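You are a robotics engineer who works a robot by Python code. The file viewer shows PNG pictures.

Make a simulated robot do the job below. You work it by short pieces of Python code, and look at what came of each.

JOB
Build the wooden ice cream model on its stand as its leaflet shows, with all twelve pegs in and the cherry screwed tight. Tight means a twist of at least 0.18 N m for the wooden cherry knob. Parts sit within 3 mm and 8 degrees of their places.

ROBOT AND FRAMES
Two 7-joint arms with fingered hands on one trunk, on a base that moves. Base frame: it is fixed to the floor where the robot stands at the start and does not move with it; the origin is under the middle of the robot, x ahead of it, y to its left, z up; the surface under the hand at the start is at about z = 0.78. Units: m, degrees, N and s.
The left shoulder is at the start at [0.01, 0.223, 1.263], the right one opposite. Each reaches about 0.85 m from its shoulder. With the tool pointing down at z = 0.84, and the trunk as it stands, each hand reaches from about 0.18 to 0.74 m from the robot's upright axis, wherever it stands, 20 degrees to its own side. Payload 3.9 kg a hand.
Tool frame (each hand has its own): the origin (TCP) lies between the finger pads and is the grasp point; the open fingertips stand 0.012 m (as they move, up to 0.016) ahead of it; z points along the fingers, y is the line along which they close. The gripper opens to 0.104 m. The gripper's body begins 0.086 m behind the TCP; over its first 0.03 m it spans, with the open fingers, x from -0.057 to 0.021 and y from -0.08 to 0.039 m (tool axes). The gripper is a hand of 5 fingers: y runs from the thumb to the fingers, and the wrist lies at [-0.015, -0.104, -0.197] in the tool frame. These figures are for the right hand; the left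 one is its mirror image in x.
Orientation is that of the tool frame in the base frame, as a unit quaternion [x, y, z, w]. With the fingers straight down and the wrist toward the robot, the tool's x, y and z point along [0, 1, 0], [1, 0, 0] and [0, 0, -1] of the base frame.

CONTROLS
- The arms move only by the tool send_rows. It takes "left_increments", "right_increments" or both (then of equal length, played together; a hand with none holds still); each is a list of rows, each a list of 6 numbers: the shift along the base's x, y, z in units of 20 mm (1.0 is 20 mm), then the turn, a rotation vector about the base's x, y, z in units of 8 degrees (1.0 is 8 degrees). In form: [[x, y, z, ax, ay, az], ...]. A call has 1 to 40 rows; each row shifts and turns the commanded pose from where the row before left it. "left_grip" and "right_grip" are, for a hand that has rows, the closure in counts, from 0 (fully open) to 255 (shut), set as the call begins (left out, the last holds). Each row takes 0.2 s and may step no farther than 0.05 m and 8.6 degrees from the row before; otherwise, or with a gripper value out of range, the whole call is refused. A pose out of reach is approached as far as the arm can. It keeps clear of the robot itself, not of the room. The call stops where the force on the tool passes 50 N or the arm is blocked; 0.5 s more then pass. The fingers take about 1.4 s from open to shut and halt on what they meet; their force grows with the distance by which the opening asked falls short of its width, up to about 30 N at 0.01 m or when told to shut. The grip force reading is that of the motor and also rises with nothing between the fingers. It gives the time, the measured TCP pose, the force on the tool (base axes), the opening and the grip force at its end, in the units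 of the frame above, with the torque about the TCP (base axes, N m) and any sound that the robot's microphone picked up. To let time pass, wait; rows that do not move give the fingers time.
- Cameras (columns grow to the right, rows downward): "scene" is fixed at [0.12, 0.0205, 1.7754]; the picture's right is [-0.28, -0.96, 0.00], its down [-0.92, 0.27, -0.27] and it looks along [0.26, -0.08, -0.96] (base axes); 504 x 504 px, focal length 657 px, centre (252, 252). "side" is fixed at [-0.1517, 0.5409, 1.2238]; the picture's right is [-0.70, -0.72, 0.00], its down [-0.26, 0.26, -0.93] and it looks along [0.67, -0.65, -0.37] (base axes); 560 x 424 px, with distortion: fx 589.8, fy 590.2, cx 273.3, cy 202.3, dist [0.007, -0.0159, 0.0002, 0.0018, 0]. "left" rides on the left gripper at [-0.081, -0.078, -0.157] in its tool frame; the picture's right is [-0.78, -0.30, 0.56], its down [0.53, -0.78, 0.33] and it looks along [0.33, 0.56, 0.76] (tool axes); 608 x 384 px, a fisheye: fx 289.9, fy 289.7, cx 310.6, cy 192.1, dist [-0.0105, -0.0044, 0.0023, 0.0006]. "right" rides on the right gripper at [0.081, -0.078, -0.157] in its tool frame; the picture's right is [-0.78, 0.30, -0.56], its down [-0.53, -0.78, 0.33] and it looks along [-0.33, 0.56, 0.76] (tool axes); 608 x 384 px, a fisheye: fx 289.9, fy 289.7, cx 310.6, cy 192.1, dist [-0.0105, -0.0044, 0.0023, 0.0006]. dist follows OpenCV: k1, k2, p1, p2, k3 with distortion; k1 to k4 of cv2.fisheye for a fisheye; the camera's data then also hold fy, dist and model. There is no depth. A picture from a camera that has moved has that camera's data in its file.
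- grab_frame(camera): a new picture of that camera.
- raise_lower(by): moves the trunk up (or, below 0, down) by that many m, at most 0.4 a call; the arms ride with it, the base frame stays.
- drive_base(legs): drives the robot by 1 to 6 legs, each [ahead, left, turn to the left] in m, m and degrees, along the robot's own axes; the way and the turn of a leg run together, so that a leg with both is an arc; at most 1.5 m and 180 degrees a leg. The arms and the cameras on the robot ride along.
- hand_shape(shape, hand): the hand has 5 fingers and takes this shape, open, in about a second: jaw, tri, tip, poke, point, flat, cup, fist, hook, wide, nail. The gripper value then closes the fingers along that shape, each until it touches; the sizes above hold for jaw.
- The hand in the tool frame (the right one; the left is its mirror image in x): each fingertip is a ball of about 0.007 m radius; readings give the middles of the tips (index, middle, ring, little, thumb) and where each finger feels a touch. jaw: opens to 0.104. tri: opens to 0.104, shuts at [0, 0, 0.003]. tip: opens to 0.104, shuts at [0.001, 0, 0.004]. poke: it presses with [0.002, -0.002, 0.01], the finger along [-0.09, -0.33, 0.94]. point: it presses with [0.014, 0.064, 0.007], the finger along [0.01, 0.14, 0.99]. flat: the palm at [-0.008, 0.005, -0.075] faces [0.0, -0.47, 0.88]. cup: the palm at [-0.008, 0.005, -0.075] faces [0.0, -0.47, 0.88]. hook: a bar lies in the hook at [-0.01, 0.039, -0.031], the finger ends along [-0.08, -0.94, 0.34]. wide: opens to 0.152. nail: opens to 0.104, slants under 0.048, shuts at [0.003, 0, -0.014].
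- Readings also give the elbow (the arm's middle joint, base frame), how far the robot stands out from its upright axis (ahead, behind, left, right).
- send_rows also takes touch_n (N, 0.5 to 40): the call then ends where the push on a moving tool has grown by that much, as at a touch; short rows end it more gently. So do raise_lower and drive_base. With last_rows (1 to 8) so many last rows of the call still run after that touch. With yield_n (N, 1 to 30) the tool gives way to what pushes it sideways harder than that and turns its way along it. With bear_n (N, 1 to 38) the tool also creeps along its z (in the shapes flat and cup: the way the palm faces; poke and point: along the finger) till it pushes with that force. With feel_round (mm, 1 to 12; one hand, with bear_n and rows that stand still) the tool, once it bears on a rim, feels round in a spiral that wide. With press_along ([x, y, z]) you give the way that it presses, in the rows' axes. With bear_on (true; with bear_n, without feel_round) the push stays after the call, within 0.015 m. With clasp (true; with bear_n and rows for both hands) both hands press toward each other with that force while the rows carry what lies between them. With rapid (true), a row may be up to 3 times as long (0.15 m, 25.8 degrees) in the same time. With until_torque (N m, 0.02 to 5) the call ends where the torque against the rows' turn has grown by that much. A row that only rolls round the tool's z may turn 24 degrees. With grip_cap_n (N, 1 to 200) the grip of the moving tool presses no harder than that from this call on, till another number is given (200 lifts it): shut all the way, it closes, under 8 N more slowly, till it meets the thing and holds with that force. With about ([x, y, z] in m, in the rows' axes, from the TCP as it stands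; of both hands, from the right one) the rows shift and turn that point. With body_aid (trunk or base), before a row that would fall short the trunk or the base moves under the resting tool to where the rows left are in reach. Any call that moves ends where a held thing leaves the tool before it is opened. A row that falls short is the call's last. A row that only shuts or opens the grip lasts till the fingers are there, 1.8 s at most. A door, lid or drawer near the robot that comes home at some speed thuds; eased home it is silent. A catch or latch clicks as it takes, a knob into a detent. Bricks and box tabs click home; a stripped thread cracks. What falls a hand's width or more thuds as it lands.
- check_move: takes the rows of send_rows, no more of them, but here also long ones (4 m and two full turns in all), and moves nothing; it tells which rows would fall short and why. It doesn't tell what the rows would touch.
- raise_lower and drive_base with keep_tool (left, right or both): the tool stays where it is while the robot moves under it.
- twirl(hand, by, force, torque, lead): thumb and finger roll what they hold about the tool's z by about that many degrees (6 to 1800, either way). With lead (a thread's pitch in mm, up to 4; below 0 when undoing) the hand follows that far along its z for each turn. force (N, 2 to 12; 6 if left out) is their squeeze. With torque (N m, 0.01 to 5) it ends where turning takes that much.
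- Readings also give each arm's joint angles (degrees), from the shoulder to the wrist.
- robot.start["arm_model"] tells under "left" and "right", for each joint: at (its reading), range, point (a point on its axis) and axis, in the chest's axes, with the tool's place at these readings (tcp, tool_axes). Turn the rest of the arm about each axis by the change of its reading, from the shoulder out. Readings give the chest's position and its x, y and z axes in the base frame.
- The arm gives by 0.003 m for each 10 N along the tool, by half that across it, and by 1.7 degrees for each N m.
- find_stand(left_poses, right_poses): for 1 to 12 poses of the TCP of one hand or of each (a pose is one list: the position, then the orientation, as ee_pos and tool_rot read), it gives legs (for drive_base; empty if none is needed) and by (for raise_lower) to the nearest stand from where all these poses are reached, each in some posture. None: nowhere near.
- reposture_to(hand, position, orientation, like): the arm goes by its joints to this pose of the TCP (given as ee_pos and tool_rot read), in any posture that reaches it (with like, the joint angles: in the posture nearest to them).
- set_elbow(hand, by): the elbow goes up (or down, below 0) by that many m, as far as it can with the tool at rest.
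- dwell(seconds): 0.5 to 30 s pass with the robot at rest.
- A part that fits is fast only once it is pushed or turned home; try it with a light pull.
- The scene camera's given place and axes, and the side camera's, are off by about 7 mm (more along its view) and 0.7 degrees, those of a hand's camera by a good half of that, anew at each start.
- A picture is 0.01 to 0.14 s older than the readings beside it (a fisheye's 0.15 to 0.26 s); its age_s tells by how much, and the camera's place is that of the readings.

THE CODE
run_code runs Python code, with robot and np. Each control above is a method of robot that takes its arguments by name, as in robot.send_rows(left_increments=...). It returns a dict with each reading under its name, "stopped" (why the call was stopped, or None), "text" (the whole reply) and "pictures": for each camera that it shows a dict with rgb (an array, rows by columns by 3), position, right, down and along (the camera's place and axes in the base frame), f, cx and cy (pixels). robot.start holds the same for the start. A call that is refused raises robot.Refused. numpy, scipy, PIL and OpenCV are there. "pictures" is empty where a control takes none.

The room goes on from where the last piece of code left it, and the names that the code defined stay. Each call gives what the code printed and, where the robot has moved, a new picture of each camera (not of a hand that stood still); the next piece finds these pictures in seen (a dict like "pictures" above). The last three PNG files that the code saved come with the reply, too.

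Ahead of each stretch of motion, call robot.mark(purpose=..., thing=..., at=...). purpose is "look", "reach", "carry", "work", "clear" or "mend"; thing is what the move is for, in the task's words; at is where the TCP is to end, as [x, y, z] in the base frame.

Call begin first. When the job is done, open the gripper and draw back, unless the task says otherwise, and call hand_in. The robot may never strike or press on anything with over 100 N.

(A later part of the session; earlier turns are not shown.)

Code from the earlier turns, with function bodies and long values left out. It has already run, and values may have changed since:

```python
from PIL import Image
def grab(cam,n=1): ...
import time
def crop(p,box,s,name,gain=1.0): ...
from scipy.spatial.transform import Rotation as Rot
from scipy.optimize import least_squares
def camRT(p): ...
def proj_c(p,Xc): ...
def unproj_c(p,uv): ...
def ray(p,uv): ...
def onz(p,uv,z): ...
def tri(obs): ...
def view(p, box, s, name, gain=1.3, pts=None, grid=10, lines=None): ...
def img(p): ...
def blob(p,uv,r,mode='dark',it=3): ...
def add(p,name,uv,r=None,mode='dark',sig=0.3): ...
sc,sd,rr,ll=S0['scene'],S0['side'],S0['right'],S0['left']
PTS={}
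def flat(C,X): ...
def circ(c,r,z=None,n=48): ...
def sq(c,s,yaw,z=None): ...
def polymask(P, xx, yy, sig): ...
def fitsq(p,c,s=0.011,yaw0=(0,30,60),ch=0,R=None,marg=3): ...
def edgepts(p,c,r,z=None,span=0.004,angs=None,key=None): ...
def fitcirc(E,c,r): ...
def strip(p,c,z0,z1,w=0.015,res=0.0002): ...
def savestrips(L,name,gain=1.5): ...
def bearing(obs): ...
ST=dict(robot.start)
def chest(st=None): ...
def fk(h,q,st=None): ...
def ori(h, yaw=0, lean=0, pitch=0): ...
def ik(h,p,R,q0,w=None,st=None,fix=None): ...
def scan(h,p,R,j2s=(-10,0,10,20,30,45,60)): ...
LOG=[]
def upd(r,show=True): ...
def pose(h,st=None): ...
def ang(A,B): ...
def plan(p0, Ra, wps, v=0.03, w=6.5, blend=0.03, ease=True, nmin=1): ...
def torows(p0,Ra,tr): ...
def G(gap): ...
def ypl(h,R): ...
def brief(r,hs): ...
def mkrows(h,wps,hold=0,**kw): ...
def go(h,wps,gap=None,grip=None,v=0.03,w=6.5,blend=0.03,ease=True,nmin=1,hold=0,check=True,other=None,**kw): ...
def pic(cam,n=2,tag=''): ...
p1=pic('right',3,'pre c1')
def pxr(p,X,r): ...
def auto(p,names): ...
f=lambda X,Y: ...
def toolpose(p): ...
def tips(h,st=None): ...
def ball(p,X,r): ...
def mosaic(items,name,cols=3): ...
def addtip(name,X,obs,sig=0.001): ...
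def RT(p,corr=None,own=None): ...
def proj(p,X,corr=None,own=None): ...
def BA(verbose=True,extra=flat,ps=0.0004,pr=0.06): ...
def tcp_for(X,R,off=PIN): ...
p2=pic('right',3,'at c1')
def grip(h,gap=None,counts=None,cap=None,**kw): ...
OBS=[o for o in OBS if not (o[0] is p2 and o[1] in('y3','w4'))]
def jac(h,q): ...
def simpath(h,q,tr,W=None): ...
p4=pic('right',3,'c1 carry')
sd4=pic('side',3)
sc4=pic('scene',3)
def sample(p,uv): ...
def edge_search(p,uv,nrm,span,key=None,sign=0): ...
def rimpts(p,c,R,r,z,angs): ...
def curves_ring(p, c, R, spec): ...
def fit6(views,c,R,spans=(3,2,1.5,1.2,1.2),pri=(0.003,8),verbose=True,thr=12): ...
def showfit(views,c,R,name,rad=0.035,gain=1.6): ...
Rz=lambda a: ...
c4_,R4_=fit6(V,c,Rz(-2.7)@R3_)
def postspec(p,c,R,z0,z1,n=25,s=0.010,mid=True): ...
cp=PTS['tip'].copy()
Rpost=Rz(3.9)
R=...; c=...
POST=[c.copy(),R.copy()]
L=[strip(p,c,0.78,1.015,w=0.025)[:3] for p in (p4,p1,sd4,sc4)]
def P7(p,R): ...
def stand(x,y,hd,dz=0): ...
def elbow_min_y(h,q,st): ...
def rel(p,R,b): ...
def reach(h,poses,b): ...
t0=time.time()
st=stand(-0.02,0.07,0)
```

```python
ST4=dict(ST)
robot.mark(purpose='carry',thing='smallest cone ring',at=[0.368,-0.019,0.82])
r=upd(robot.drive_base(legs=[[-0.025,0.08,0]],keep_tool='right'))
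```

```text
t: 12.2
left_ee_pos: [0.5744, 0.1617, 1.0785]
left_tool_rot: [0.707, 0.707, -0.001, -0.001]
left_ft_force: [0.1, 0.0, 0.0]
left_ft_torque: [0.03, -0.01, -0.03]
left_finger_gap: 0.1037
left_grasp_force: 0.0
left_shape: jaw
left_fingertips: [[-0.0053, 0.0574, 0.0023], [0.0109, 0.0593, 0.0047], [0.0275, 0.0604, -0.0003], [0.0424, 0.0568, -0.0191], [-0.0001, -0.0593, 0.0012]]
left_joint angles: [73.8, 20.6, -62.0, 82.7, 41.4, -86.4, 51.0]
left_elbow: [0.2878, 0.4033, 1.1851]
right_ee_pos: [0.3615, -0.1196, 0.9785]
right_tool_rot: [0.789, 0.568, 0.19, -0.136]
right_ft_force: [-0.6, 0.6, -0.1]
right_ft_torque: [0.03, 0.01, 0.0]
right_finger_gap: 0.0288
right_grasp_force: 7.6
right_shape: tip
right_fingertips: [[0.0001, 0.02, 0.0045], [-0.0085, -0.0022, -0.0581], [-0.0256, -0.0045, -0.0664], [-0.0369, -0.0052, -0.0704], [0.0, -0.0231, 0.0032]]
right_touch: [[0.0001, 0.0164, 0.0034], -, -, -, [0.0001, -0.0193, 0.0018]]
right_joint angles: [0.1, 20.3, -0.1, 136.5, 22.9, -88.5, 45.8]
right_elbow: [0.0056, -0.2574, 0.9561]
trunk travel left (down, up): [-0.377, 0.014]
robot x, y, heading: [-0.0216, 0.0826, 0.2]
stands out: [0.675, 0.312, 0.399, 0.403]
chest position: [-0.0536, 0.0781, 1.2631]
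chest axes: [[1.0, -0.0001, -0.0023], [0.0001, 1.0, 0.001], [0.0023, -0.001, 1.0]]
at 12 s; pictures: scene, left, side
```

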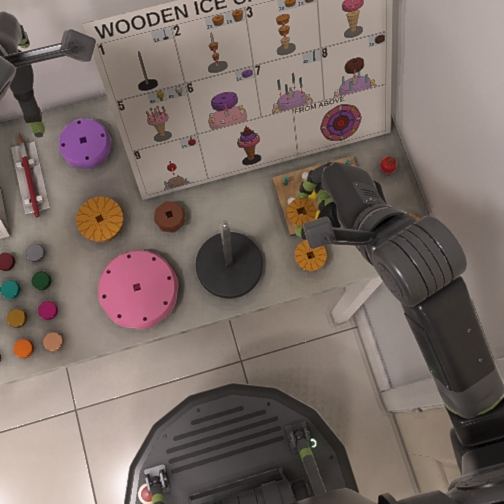

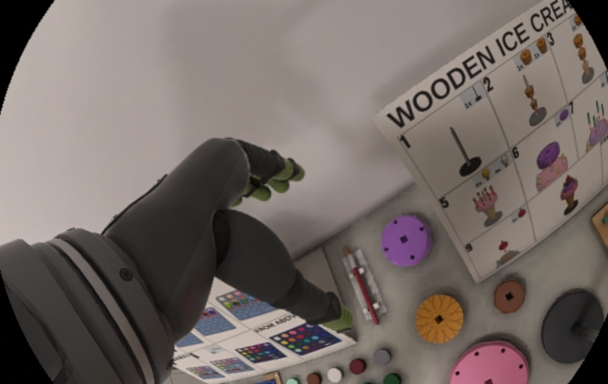

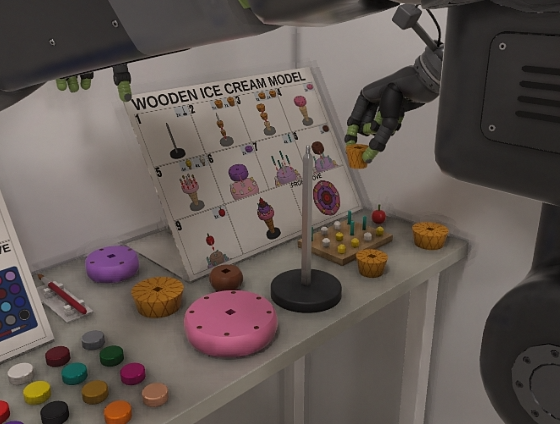

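```python
def rigid(h,c,R,c_new,R_new):
    tp,tR=pose(h); D=R_new@R.T; return np.array(c_new)+D@(tp-c),D@tR
POSTYAW=5.0
def postxy(z): return np.array([0.368,-0.0191,z])+np.array([-0.0002,0.0009,0])*(1.0-z)/0.2
cR=(c4_,Rz(0.9)@R4_)
tgt=rigid('right',*cR,postxy(1.040),Rz(POSTYAW))
pc,Rc=pose('right')
r=go('right',[((pc[0]+0.003,pc[1]+0.035,tgt[0][2]+0.004),tgt[1]),tgt],v=0.022,blend=0.015)
def locate(p,names,keep=False):
    global OBS
    n0=len(OBS); p['own']=np.zeros(6)
    import io,contextlib
    with contextlib.redirect_stdout(io.StringIO()):
        for n in names:
            u=proj(p,PTS[n])[0]
            if 8<u[0]<600 and 8<u[1]<376:
                try: auto(p,[n])
                except Exception as e: pass
    ob=[o for o in OBS[n0:] if np.isfinite(o[2]).all()]; OBS=OBS[:n0]
    X=np.array([PTS[o[1]] for o in ob]); U=np.array([o[2] for o in ob]); sg=np.array([o[3] for o in ob])[:,None]; po=np.array([0.001]*3+[np.radians(0.15)]*3)
    q=least_squares(lambda x:np.concatenate([((proj(p,X,own=x)-U)/sg).ravel(),x/po]),np.zeros(6),loss='cauchy',f_scale=1.5,x_scale=0.001)
    p['own']=q.x; e=np.linalg.norm(proj(p,X)-U,axis=1)
    print('own',np.round(q.x[:3]*1e3,1),np.round(np.degrees(q.x[3:]),2),{o[1]:round(float(k),1) for o,k in zip(ob,e)})
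    if keep: OBS+=[o for o,k in zip(ob,e) if k<3*o[3]]
PK=['pk']+['pk%d'%i for i in range(8)]; PU=['pu']+['pu%d'%i for i in range(4)]
p5=pic('right',3,'c1 hover'); sd5=pic('side',3); sc5=pic('scene',3)
locate(p5,PK+PU+['c4','br','c2'],keep=True)
def ringviews(ph,psc,psd,rt,rb,side=True):
    k=(rt-rb)/0.028
    V=[(ph,[('rim',rt,0,np.arange(0,360,8)),('hole',0.0106)],0.25)]
    if psc is not None: V.append((psc,[('hole',0.0106),('rim',rt,0,np.arange(20,180,10))],0.3))
    if psd is not None: V.append((psd,[('rim',rt,0,np.arange(-70,130,10)),('sil',-1,rt-k*0.004,-0.004,rt-k*0.025,-0.025,10),('rim',rb,-0.028,np.arange(80,200,10))],0.3))
    return V
V=ringviews(p5,sc5,sd5,0.0187,0.0129); c5,R5=fit6(V,postxy(1.040),Rz(POSTYAW)); showfit(V,c5,R5,'a.png')
print(fitsq(p5,c5,0.0106))
savestrips([strip(p,postxy(1.0),0.94,1.06,w=0.03,res=0.00015)[:3] for p in (p5,sd5,sc5)],'b.png')
```

```text
t 14.3 right [ 0.3676 -0.0185  1.0368] yaw/lean/pitch [-15.95  27.39   0.8 ] F [0.1, 0.0, -0.3] T [0.01, -0.01, 0.01] gap 0.0288 gf 8.7 
   q [18.1, 13.3, -19.8, 137.8, 13.5, -105.0, 57.3] elbow [0.1014, -0.2106, 0.9645] stopped None
   > right_touch: [[-0.0006, 0.016, 0.0026], -, -, -, [0.0001, -0.0177, 0.0017]]
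   > right joints allow a turn about the tool's z of: [10.0, -260.0]
own [-0.2 -0.4 -0.7] [ 0.11 -0.03  0.1 ] {'pk': 0.2, 'pk0': 0.1, 'pk1': 0.2, 'pk2': 0.1, 'pk3': 0.1, 'pk4': 0.2, 'pk5': 0.1, 'pk6': 0.2, 'pk7': 0.0, 'pu': 0.3, 'pu0': 0.3, 'pu1': 0.1, 'pu2': 0.0, 'pu3': 1.1, 'c4': 0.2, 'br': 0.2, 'c2': 0.0}
c [ 0.3677 -0.0181  1.04  ] yaw,tiltY,tiltX [ 6.97 -2.16  0.25] sd [0.06 0.04 0.12 0.45 0.38 1.47] med res 0.53
(array([ 0.3678, -0.0182,  1.04  ]), np.float64(10.74857851448869), np.float64(5.563557432301387), np.float64(0.9672007506608942), np.float64(4.843522331869156))
at 14 s; pictures: scene, right, side, a.png, b.png
```

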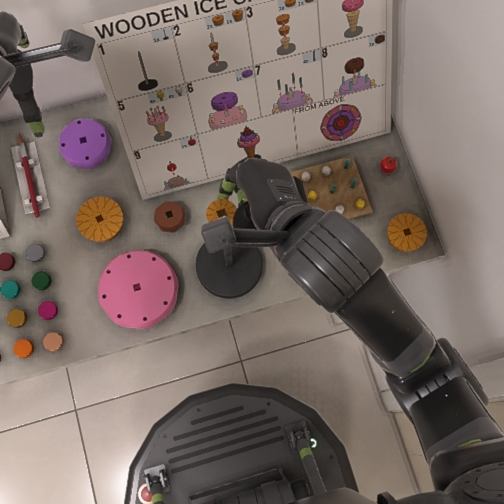

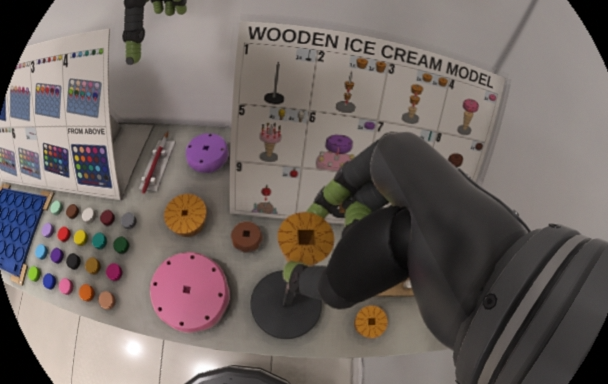

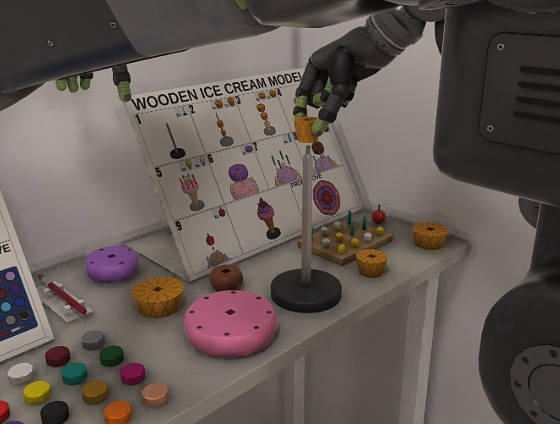

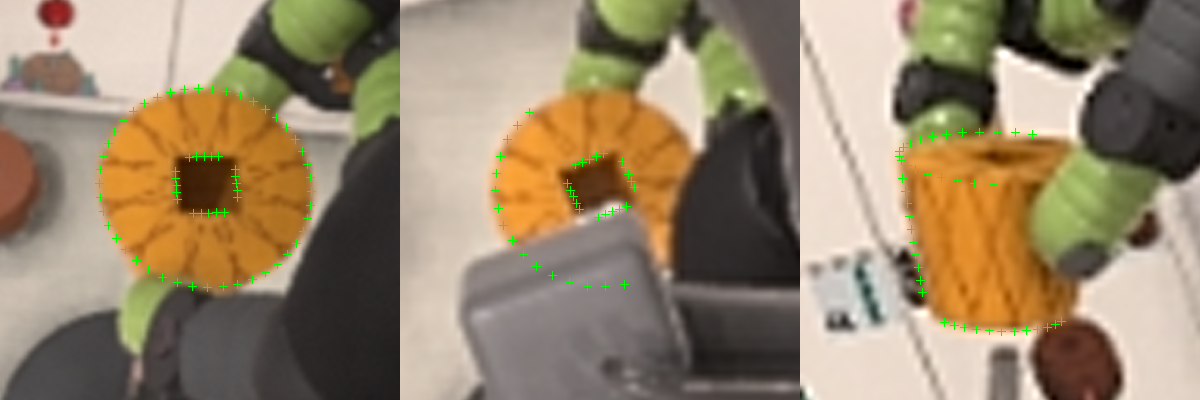

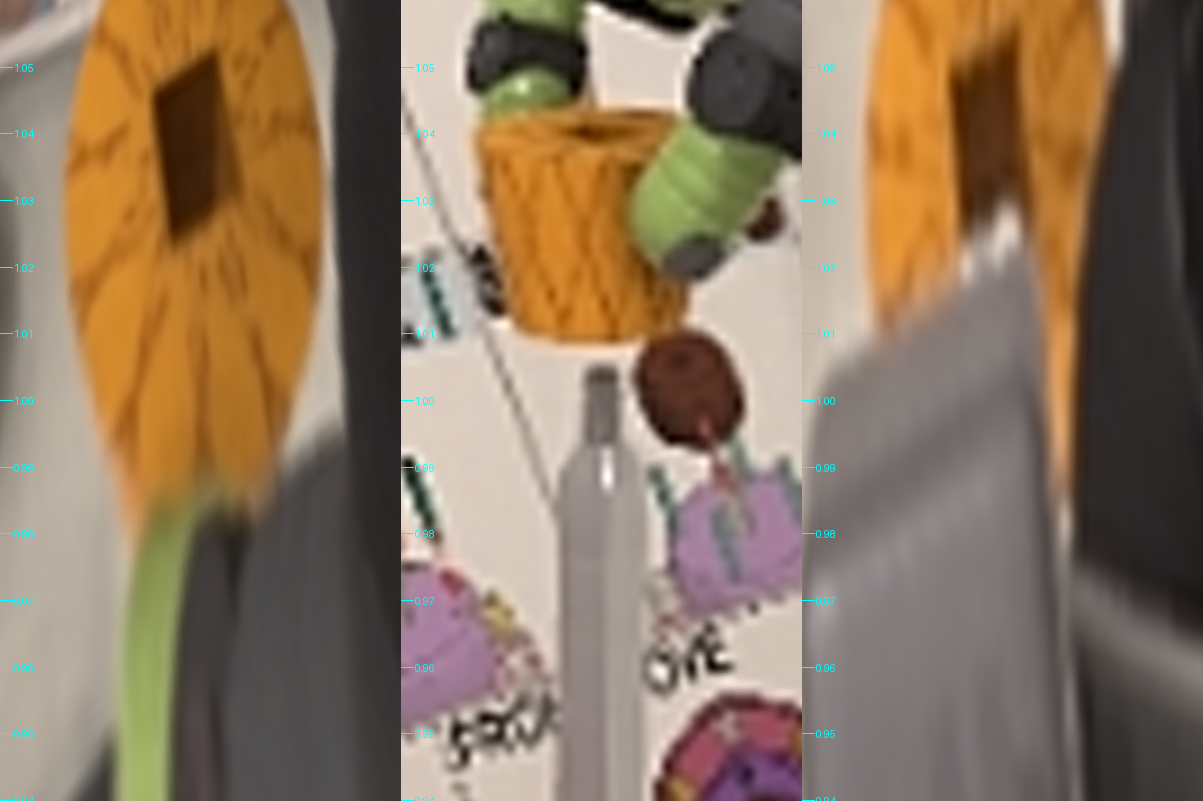

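```python
KEYS={'orange':lambda g:g[...,0]-g[...,2],'R':lambda g:g[...,0],'pink':lambda g:g[...,0]-g[...,1],'purple':lambda g:g[...,2]-g[...,1],'brown':lambda g:2*(g[...,0]-g[...,1])}
def fit6(views,c,R,spans=(3,2,1.5,1.2,1.2),pri=(0.003,8),verbose=True,thr=12,key=None,kthr=40):
    c0,Ri=c.copy(),R.copy(); x=np.zeros(6)
    mk=lambda x:(c0+x[:3]/1e3,Rot.from_rotvec(np.radians(x[3:])).as_matrix()@Ri)
    for sp in spans:
        D=[]
        for p,spec,sg in views:
            a,b,K=curves_ring(p,*mk(x),spec); ua,ub=proj(p,a),proj(p,b); t=ub-ua; t/=np.linalg.norm(t,axis=1)[:,None]; n=np.stack([t[:,1],-t[:,0]],1)
            off,pk=edge_search(p,ua,n,sp); ok=pk>np.where(K=='line',3,thr)
            if key:
                o2,k2=edge_search(p,ua,n,sp,KEYS[key]); m=(K=='rim')|(K=='sil'); off[m]=o2[m]; ok[m]=k2[m]>kthr
            D.append((p,spec,ua+off[:,None]*n,n,ok,sg))
        def res(x):
            o=[(((proj(p,curves_ring(p,*mk(x),spec)[0])-e)*n).sum(1)/sg)[ok] for p,spec,e,n,ok,sg in D]
            return np.concatenate(o+[x[:3]/(pri[0]*1e3),x[3:]/pri[1]])
        q=least_squares(res,x,loss='cauchy',f_scale=1.5); x=q.x
    sdv=np.sqrt(np.diag(np.linalg.inv(q.jac.T@q.jac))); c,R=mk(x)
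    if verbose: print('c',c,'yaw,tiltY,tiltX',np.round(Rot.from_matrix(R).as_euler('ZYX',degrees=True),2),'sd',np.round(sdv,2),'med res',round(float(np.median(np.abs(q.fun))),2),'n',len(q.fun))
    return c,R
def ringviews(ph,psc,psd,rt,rb,scang=np.arange(-20,130,10),H=0.028):
    k=(rt-rb)/H
    V=[(ph,[('rim',rt,0,np.arange(0,360,6)),('hole',0.0106)],0.2)]
    if psc is not None: V.append((psc,[('rim',rt,0,scang)],0.3))
    if psd is not None: V.append((psd,[('rim',rt,0,np.arange(-70,40,10)),('sil',1,rt-k*0.003,-0.003,rt-k*0.025,-0.025,12),('rim',rb,-H,np.arange(60,215,10))],0.3))
    return V
# size check on rings standing on the table
for n,rt,rb,ph,yw in (('c1',0.0187,0.0129,p2,5.3),('c2',0.0245,0.0187,p2,3.3)):
    V=ringviews(ph,sc,sd,rt,rb); c,R=fit6(V,PTS[n],Rz(yw),key='orange')
showfit(V,c,R,'b.png')
V=ringviews(p4,sc4,sd4,0.0187,0.0129); fit6(V,c4_,R4_,key='orange')
V=ringviews(p5,sc5,sd5,0.0187,0.0129); c5,R5=fit6(V,postxy(1.040),Rz(POSTYAW),key='orange'); showfit(V,c5,R5,'a.png')
```

```text
c [ 0.3423 -0.2066  0.8066] yaw,tiltY,tiltX [ 4.7   0.72 -0.45] sd [0.23 0.08 0.49 1.19 1.04 1.18] med res 0.34 n 45
c [ 0.342  -0.1418  0.8064] yaw,tiltY,tiltX [ 2.62 -0.14 -0.19] sd [0.1  0.07 0.23 0.34 0.32 1.1 ] med res 0.2 n 71
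c [ 0.3608 -0.12    0.9835] yaw,tiltY,tiltX [ 2.7  -1.15 -3.52] sd [0.11 0.08 0.21 2.9  1.29 1.35] med res 0.28 n 33
c [ 0.3676 -0.0181  1.0404] yaw,tiltY,tiltX [ 6.48 -2.18 -0.87] sd [0.1  0.05 0.19 1.71 1.29 1.17] med res 0.22 n 44
at 14 s; pictures: b.png, a.png
```

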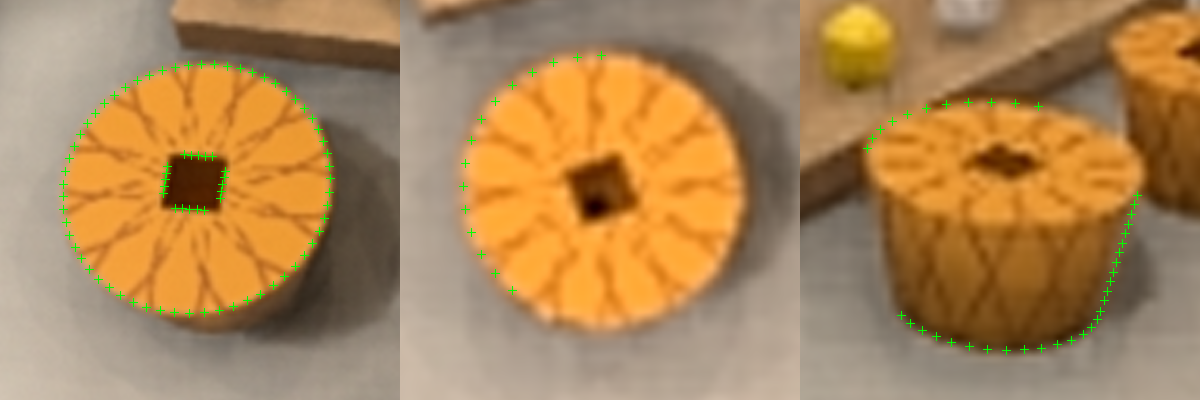

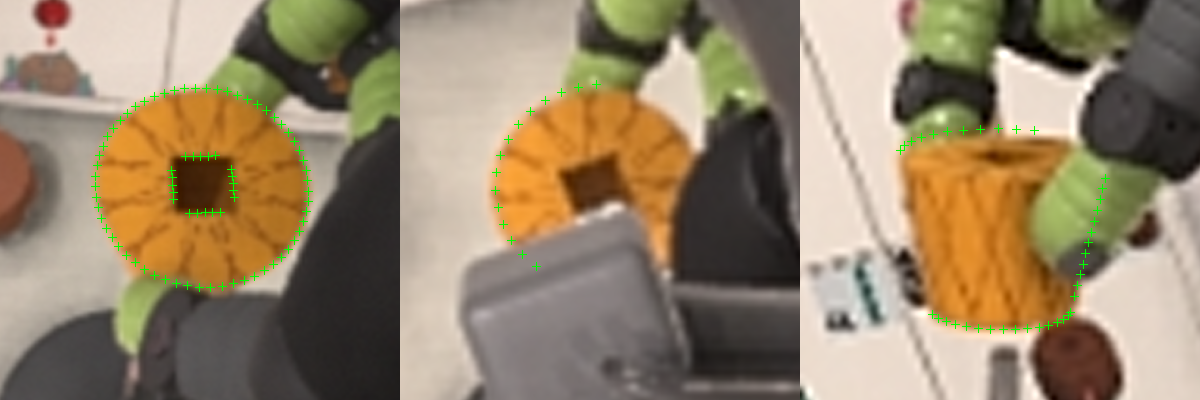

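```python
def ringviews(ph,psc,psd,rt,rb,scang=np.arange(-20,130,10),H=0.028,sil=-1,hang=np.arange(0,360,6)):
    k=(rt-rb)/H
    V=[(ph,[('rim',rt,0,hang),('hole',0.0106)],0.2)]
    if psc is not None: V.append((psc,[('rim',rt,0,scang)],0.3))
    if psd is not None: V.append((psd,[('rim',rt,0,np.arange(-70,40,10)),('sil',sil,rt-k*0.003,-0.003,rt-k*0.025,-0.025,12),('rim',rb,-H,np.arange(60,215,10))],0.3))
    return V
for n,rt,rb,ph,yw in (('c1',0.0187,0.0129,p2,5.3),('c2',0.0245,0.0187,p2,3.3)):
    V=ringviews(ph,sc,sd,rt,rb); c,R=fit6(V,PTS[n],Rz(yw),key='orange',kthr=15)
V=ringviews(p4,sc4,sd4,0.0187,0.0129); fit6(V,c4_,R4_,key='orange',kthr=15)
V=ringviews(p5,sc5,sd5,0.0187,0.0129); c5,R5=fit6(V,postxy(1.040),Rz(POSTYAW),key='orange',kthr=15)
fit6(V[2:],c5,R5,key='orange',kthr=15); fit6(V[:1],c5,R5,key='orange',kthr=15)
def wire(p,c,R,rt,rb,H=0.028): return [proj(p,circ([0,0,0],rt)@R.T+c),proj(p,circ([0,0,-H],rb)@R.T+c),proj(p,sq([0,0,0],0.0106,0)@R.T+c)]
i1=view(sd5,(288,108,328,148),15,None,1.15,lines=wire(sd5,c5,Rz(5),0.0187,0.0129)); i2=view(sd5,(288,108,328,148),15,None,1.15)
im=Image.new('RGB',(1200,600)); im.paste(i1,(0,0)); im.paste(i2,(600,0)); im.save('a.png')
```

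```text
c [ 0.3421 -0.2067  0.8069] yaw,tiltY,tiltX [ 5.8  -0.25  0.19] sd [0.07 0.03 0.16 0.35 0.27 1.51] med res 0.37 n 132
c [ 0.3418 -0.142   0.8068] yaw,tiltY,tiltX [ 2.81 -0.26  0.19] sd [0.05 0.04 0.11 0.23 0.19 1.4 ] med res 0.39 n 138
c [ 0.3607 -0.12    0.9835] yaw,tiltY,tiltX [ 3.52 -0.71 -0.03] sd [0.06 0.04 0.12 0.39 0.29 1.29] med res 0.5 n 130
c [ 0.3676 -0.0181  1.0403] yaw,tiltY,tiltX [ 6.69 -0.33  0.26] sd [0.05 0.03 0.1  0.34 0.27 1.23] med res 0.43 n 136
c [ 0.368  -0.0186  1.0401] yaw,tiltY,tiltX [ 1.39 -0.19  0.2 ] sd [1.96 2.05 0.77 0.75 0.66 4.53] med res 0.15 n 45
c [ 0.3674 -0.0181  1.0407] yaw,tiltY,tiltX [ 6.69 -0.33  0.56] sd [0.13 0.04 0.3  0.42 0.42 1.18] med res 0.35 n 84
at 14 s; pictures: a.png
```

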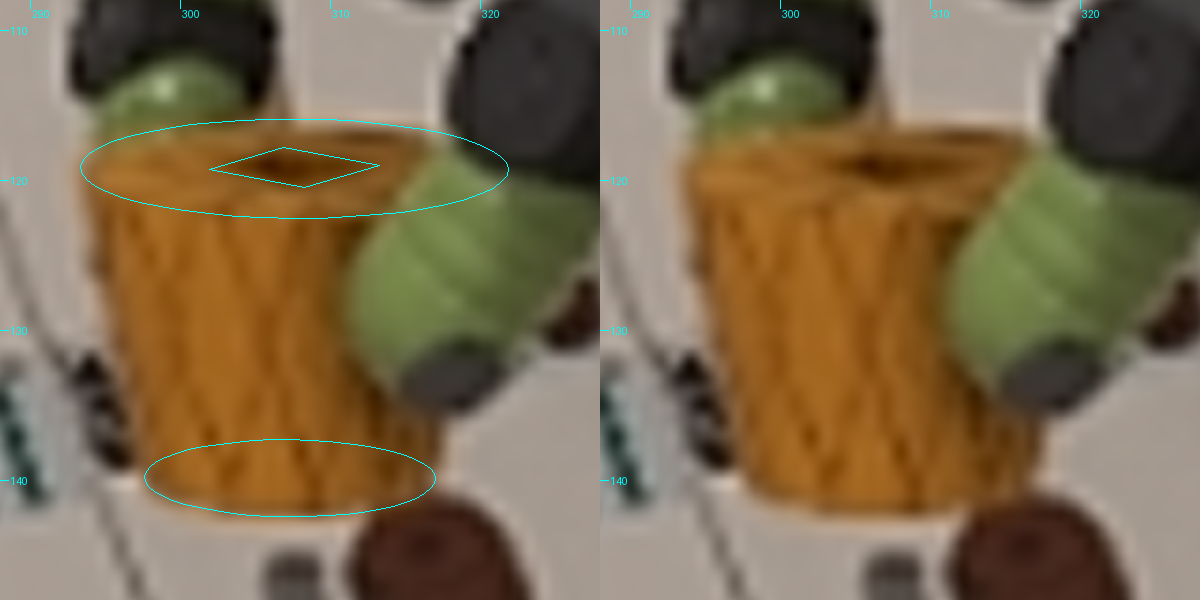

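```python
cR=(c5,Rz(-0.5)@R5)
robot.mark(purpose='carry',thing='smallest cone ring',at=[0.368,-0.019,0.818])
a=rigid('right',*cR,postxy(1.034),Rz(POSTYAW)); b=rigid('right',*cR,postxy(0.985),Rz(POSTYAW))
r=go('right',[a,b],v=0.005,blend=0.002,ease=False,touch_n=3)
p6=pic('right',2,'c1 on'); sd6=pic('side',2)
view(p6,(230,160,380,320),5,'a.png',1.5); view(sd6,(270,110,350,320),4.5,'b.png',1.3,lines=[proj(sd6,np.array([postxy(0.79),postxy(1.01)]))])
```

```text
t 17.2 right [ 0.3684 -0.0203  0.9812] yaw/lean/pitch [-16.83  27.28   0.66] F [-1.9, 0.5, 1.1] T [0.0, 0.01, 0.05] gap 0.0298 gf 8.3 
   q [9.1, 15.3, -21.1, 134.3, 9.4, -92.7, 57.0] elbow [0.0515, -0.2218, 0.9508] stopped None
   > right_touch: [[-0.0002, 0.0149, 0.0032], -, -, -, [0.0009, -0.0188, 0.0014]]
   > right joints allow a turn about the tool's z of: [30.0, -260.0]
at 17 s; pictures: scene, right, side, a.png, b.png
```

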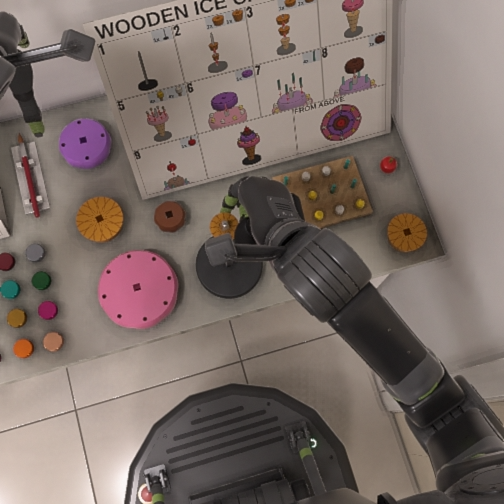

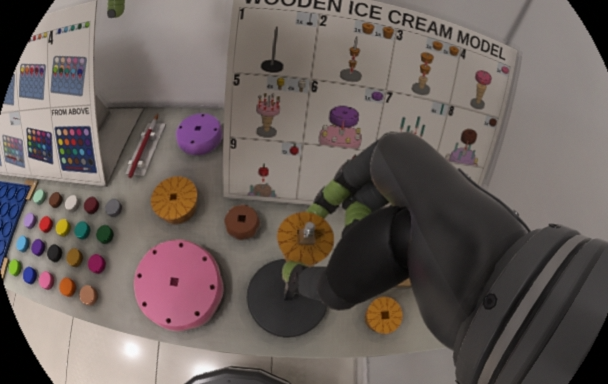

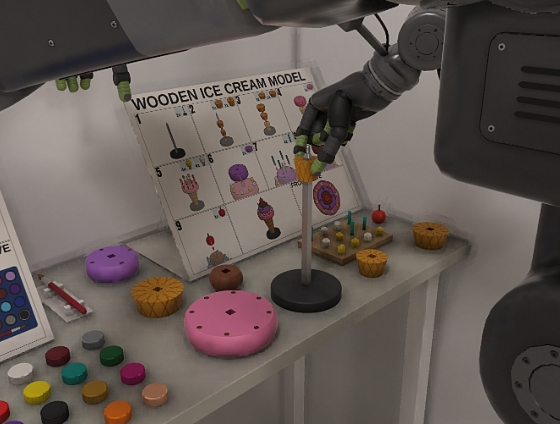

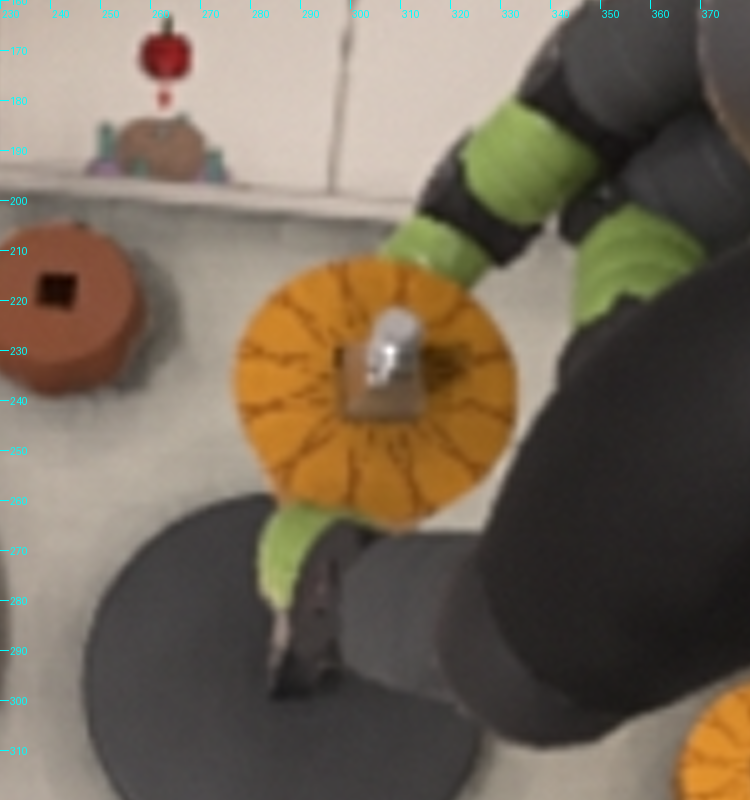

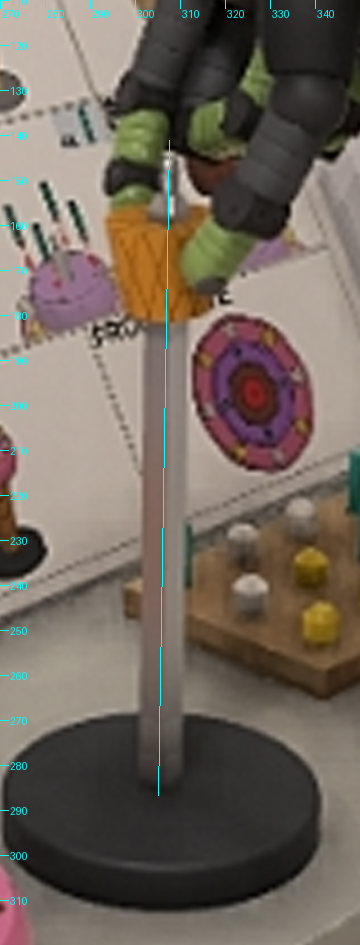

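```python
pc,Rc=pose('right')
r=go('right',[(pc+[-0.0005,0.0003,-0.01],Rc),(pc+[-0.0007,0.001,-0.166],Rc)],v=0.005,blend=0.002,ease=False,touch_n=4)
p7=pic('right',2,'c1 down'); sd7=pic('side',2)
view(p7,(200,100,420,330),4,'a.png',1.5); view(sd7,(260,130,400,320),5,'b.png',1.3,lines=[proj(sd6,np.array([postxy(0.79),postxy(1.01)]))])
```

```text
t 24.4 right [ 0.3677 -0.0199  0.8138] yaw/lean/pitch [-16.79  27.26   0.81] F [0.0, -0.6, 0.6] T [0.03, 0.03, 0.02] gap 0.0285 gf 8.0 
   q [-5.3, 17.1, -24.1, 113.1, 2.0, -58.0, 57.5] elbow [-0.0227, -0.2308, 0.9505] stopped None
   > right_touch: [[-0.0004, 0.0148, 0.0034], -, -, -, [0.0016, -0.0171, 0.0018]]
   > right joints allow a turn about the tool's z of: [50.0, -60.0]
at 24 s; pictures: scene, right, side, a.png, b.png
```

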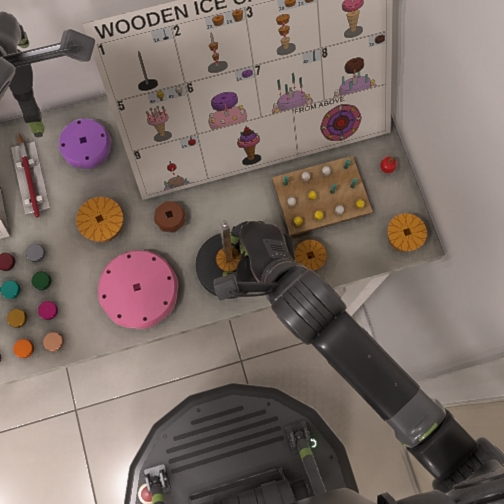

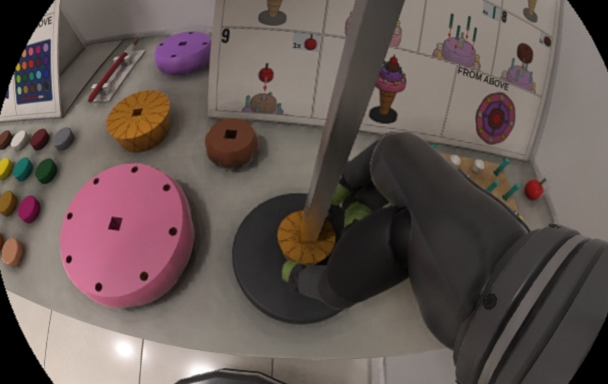

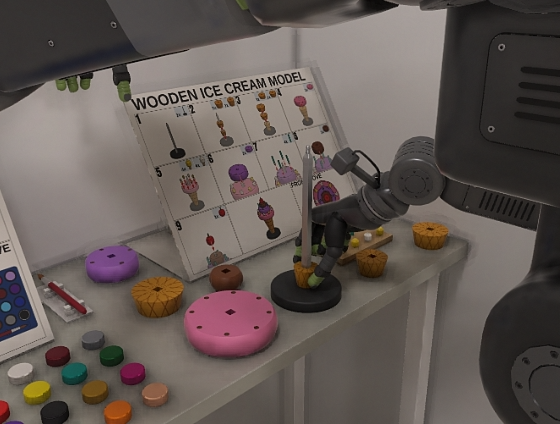

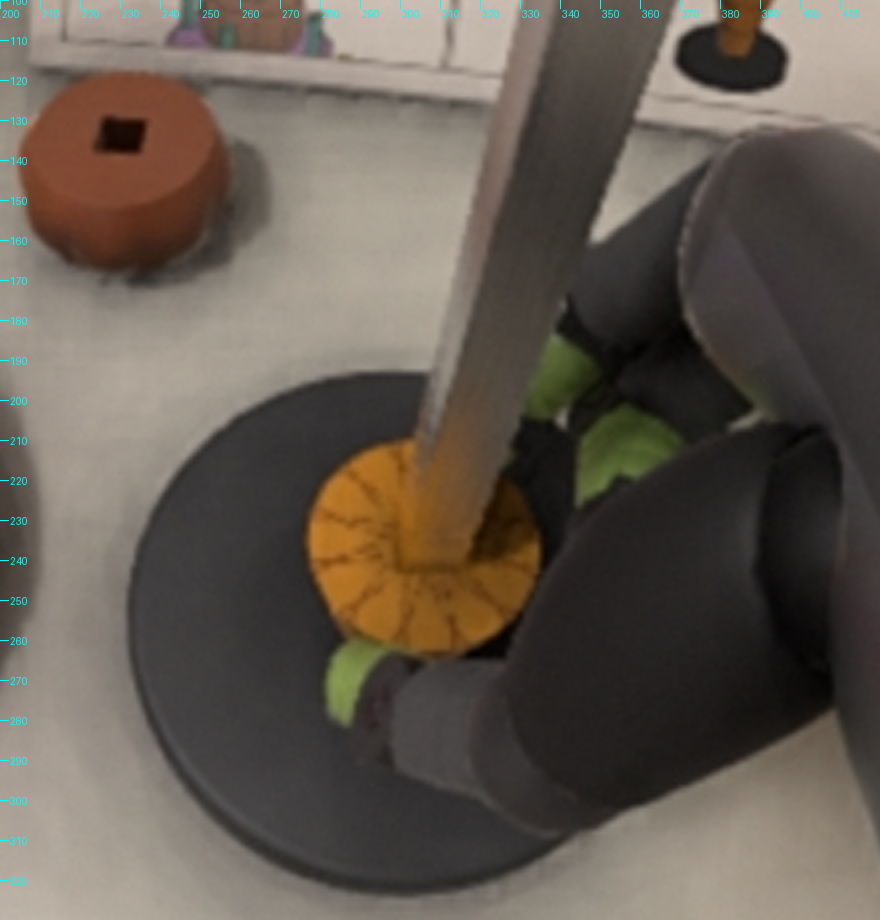

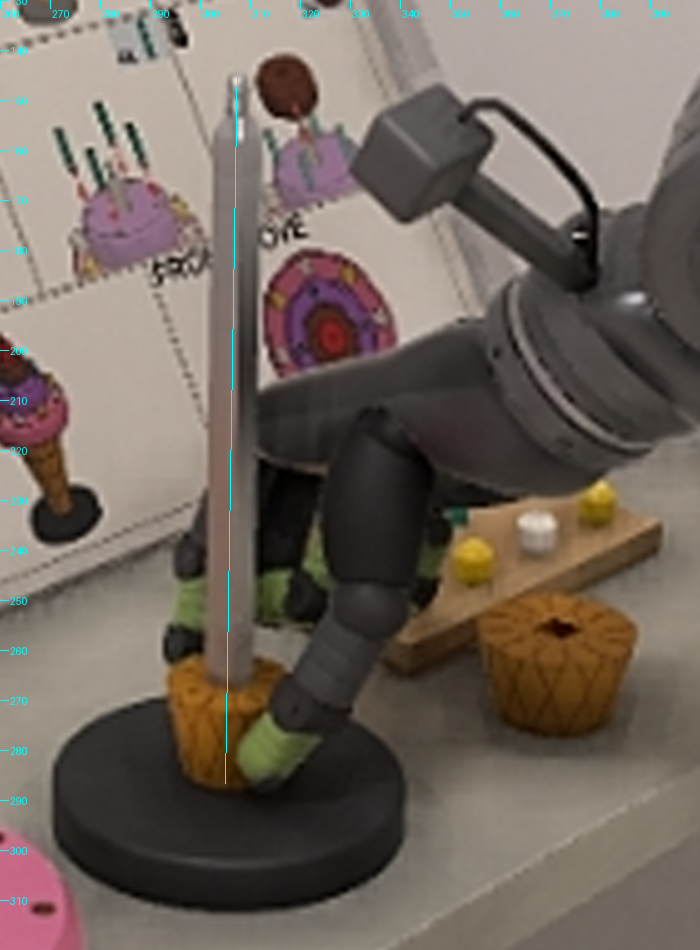

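```python
def go(h,wps,gap=None,grip=None,v=0.03,w=6.5,blend=0.03,ease=True,nmin=1,hold=0,pre=0,check=True,other=None,**kw):
    rows=[[0.]*6]*pre+mkrows(h,wps,hold=hold,v=v,w=w,blend=blend,ease=ease,nmin=nmin); a={h+'_increments':rows}; hs=[h]
    if other:
        h2='left' if h=='right' else 'right'; hs.append(h2)
        r2=[[0.]*6]*other.get('pre',0)+mkrows(h2,other['wps'],v=other.get('v',0.03),nmin=other.get('nmin',len(rows)-hold-other.get('pre',0)),blend=other.get('blend',0.03)); n=max(len(rows),len(r2))
        a={h+'_increments':rows+[[0.]*6]*(n-len(rows)),h2+'_increments':r2+[[0.]*6]*(n-len(r2))}
    if check:
        c=robot.check_move(**a)
        if 'every row is in reach' not in c['text'] or 'short' in c['text']: print(c['text']); raise RuntimeError('not in reach')
    if gap is not None: grip=G(gap)
    if grip is not None: a[h+'_grip']=grip
    if other and 'grip' in other: a[h2+'_grip']=other['grip']
    r=upd(robot.send_rows(**a,**kw),False); brief(r,hs); return r
PTS['c2']=np.array([0.3420,-0.1419,0.8066])
Rg=ori('right',-17,27); g=tcp_for(PTS['c2']-[0,0,0.007],Rg)+[0.001,-0.0003,0]
pc,Rc=pose('right')
robot.mark(purpose='clear',thing='smallest cone ring',at=list(pc+[-0.012,-0.05,0.02]))
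r=go('right',[(pc+[-0.014,-0.05,0.018],Rc)],gap=0.066,pre=1,v=0.022) if False else None
robot.mark(purpose='reach',thing='second cone ring',at=list(g))
r=go('right',[(pc+[-0.012,-0.04,0.018],Rc),(g+[0.002,0.01,0.028],Rg),(g,Rg)],gap=0.066,pre=1,v=0.02,blend=0.012)
p8=pic('right',3,'at c2'); T=tips('right')
c=fitsq(p8,PTS['c2'],0.0106); print(c, 'pinch mid',T[[0,4]].mean(0))
view(p8,(220,150,400,330),5,'a.png',1.5,lines=[ball(p8,T[i],0.007) for i in (0,4)]+[proj(p8,circ(PTS['c2'],0.0245))])
```

```text
t 27.6 right [ 0.3514 -0.0927  0.8325] yaw/lean/pitch [-16.84  26.9    0.94] F [-0.1, -1.0, 0.3] T [-0.01, -0.03, 0.05] gap 0.0667 gf 0.0 
   q [-10.4, 28.3, -16.1, 119.4, 13.7, -56.4, 55.4] elbow [-0.0487, -0.2943, 0.9744] stopped stopped in row 8 (right hand): the arm was blocked (forearm on something outside); the commanded pose is now the measured one
   > right joints allow a turn about the tool's z of: [80.0, -50.0]
   > the right forearm leant on something, up to 18 N
   > stops so far: 1
   > stopped in row 8 (right hand): the arm was blocked (forearm on something outside); the commanded pose is now the measured one
(array([ 0.3491, -0.1895,  0.8066]), np.float64(67.30354669446145), np.float64(43.86597941555276), np.float64(16.368828094061623), np.float64(0.4701822804871381)) pinch mid [ 0.3515 -0.0911  0.8288]
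at 28 s; pictures: scene, right, side, a.png
```

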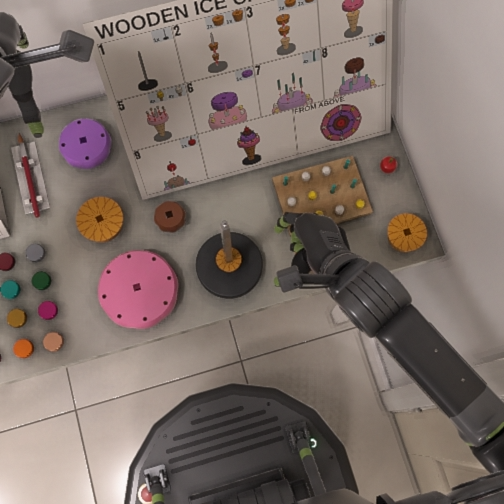

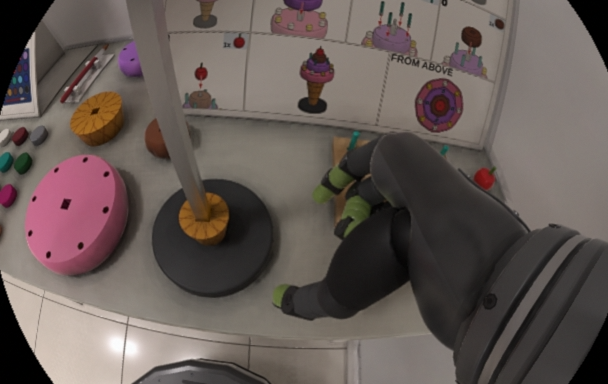

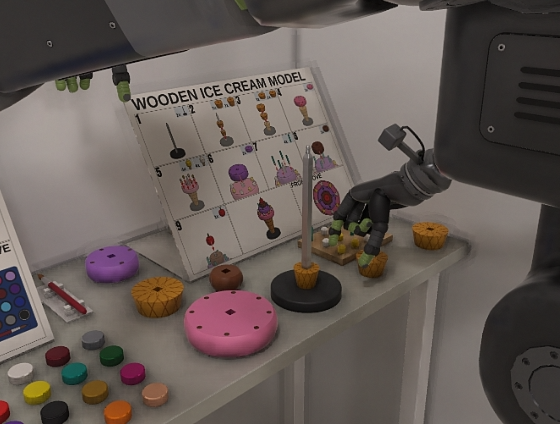

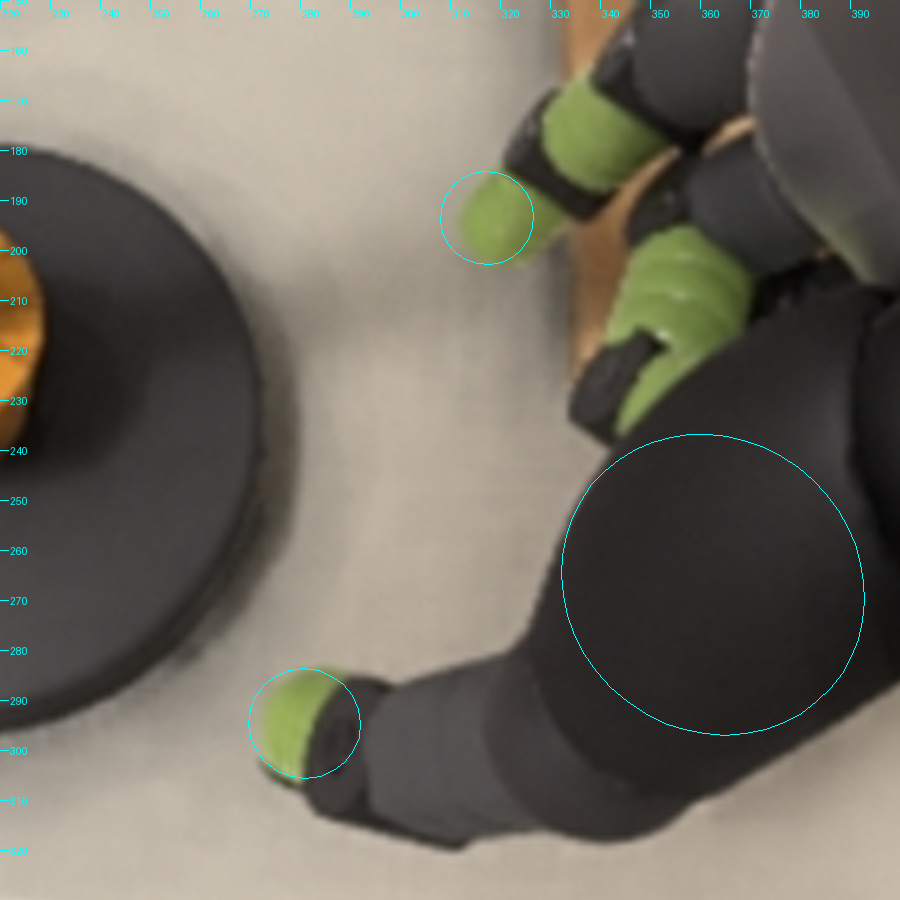

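```python
for l in LOG: print(l['t'],l['right_joint angles'],l['right_ee_pos'],l['right_elbow'],l['chest position'])
print(LOG[-1]['text'])
sc8=pic('scene',2); view(sc8,(340,330,504,504),5,'a.png',1.5,grid=20)
print(elbow_min_y('right',ST['right_joint angles'],ST))
pts=fk('right',ST['right_joint angles'])[2]; print(pts)
```

```text
0.9 [7.1, 8.8, 8.1, 140.2, 12.4, -110.8, 1.8] [0.3528, -0.2566, 0.9923] [0.07, -0.2773, 0.9465] [-0.0277, -0.0017, 1.2621]
3.6 [-18.4, 11.5, 3.7, 129.1, 20.8, -66.5, 29.9] [0.3469, -0.2009, 0.8705] [-0.0749, -0.2911, 0.9536] [-0.0292, -0.0001, 1.2625]
5.2 [-22.0, 13.3, 1.7, 118.6, 22.0, -52.3, 27.2] [0.3405, -0.2079, 0.8031] [-0.0899, -0.299, 0.9606] [-0.0284, -0.0015, 1.2618]
7.3 [-22.0, 13.2, 1.7, 118.7, 22.0, -52.3, 27.2] [0.3405, -0.2077, 0.8034] [-0.0899, -0.299, 0.9606] [-0.0284, -0.0014, 1.2619]
9.7 [0.5, 12.6, -16.0, 141.1, 6.1, -93.2, 51.7] [0.3609, -0.12, 0.9791] [0.03, -0.2891, 0.9417] [-0.0291, 0.0004, 1.2635]
12.2 [0.1, 20.3, -0.1, 136.5, 22.9, -88.5, 45.8] [0.3615, -0.1196, 0.9785] [0.0056, -0.2574, 0.9561] [-0.0536, 0.0781, 1.2631]
14.3 [18.1, 13.3, -19.8, 137.8, 13.5, -105.0, 57.3] [0.3676, -0.0185, 1.0368] [0.1014, -0.2106, 0.9645] [-0.0529, 0.0812, 1.2611]
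17.2 [9.1, 15.3, -21.1, 134.3, 9.4, -92.7, 57.0] [0.3684, -0.0203, 0.9812] [0.0515, -0.2218, 0.9508] [-0.0533, 0.0811, 1.2611]
24.4 [-5.3, 17.1, -24.1, 113.1, 2.0, -58.0, 57.5] [0.3677, -0.0199, 0.8138] [-0.0227, -0.2308, 0.9505] [-0.0533, 0.0813, 1.2612]
27.6 [-10.4, 28.3, -16.1, 119.4, 13.7, -56.4, 55.4] [0.3514, -0.0927, 0.8325] [-0.0487, -0.2943, 0.9744] [-0.0541, 0.0804, 1.2626]
t: 27.6
left_ee_pos: [0.5737, 0.1641, 1.079]
left_tool_rot: [0.707, 0.707, -0.001, -0.001]
left_ft_force: [0.2, 0.2, -0.1]
left_ft_torque: [-0.01, 0.03, 0.02]
left_finger_gap: 0.1037
left_grasp_force: 0.0
left_shape: jaw
left_fingertips: [[-0.0053, 0.0574, 0.0023], [0.0109, 0.0593, 0.0047], [0.0275, 0.0604, -0.0003], [0.0424, 0.0568, -0.0191], [-0.0001, -0.0593, 0.0012]]
left_joint angles: [73.8, 20.6, -62.0, 82.6, 41.5, -86.4, 51.0]
left_elbow: [0.2878, 0.4033, 1.1851]
right_ee_pos: [0.3514, -0.0927, 0.8325]
right_tool_rot: [0.782, 0.578, 0.182, -0.145]
right_ft_force: [-0.1, -1.0, 0.3]
right_ft_torque: [-0.01, -0.03, 0.05]
right_finger_gap: 0.0667
right_grasp_force: 0.0
right_shape: tip
right_fingertips: [[-0.0001, 0.0401, 0.0042], [-0.0094, -0.0042, -0.0466], [-0.0253, -0.0068, -0.0555], [-0.0362, -0.008, -0.0617], [-0.0004, -0.0408, 0.0038]]
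right_joint angles: [-10.4, 28.3, -16.1, 119.4, 13.7, -56.4, 55.4]
right_elbow: [-0.0487, -0.2943, 0.9744]
right joints allow a turn about the tool's z of: [80.0, -50.0]
the right forearm leant on something, up to 18 N
trunk travel left (down, up): [-0.377, 0.014]
robot x, y, heading: [-0.0215, 0.0827, 0.2]
stands out: [0.675, 0.313, 0.401, 0.446]
chest position: [-0.0541, 0.0804, 1.2626]
chest axes: [[1.0, -0.0002, -0.0019], [0.0001, 1.0, -0.0007], [0.0019, 0.0007, 1.0]]
stops so far: 1
stopped in row 8 (right hand): the arm was blocked (forearm on something outside); the commanded pose is now the measured one
-0.3661924251550886
[[-0.0156 -0.0728  1.2633]
 [-0.0156 -0.1423  1.2634]
 [-0.0313 -0.189   1.1783]
 [-0.0494 -0.293   0.9738]
 [ 0.0421 -0.2558  0.9713]
 [ 0.2232 -0.1641  1.0042]
 [ 0.2601 -0.1546  0.9645]]
at 28 s; pictures: a.png
```

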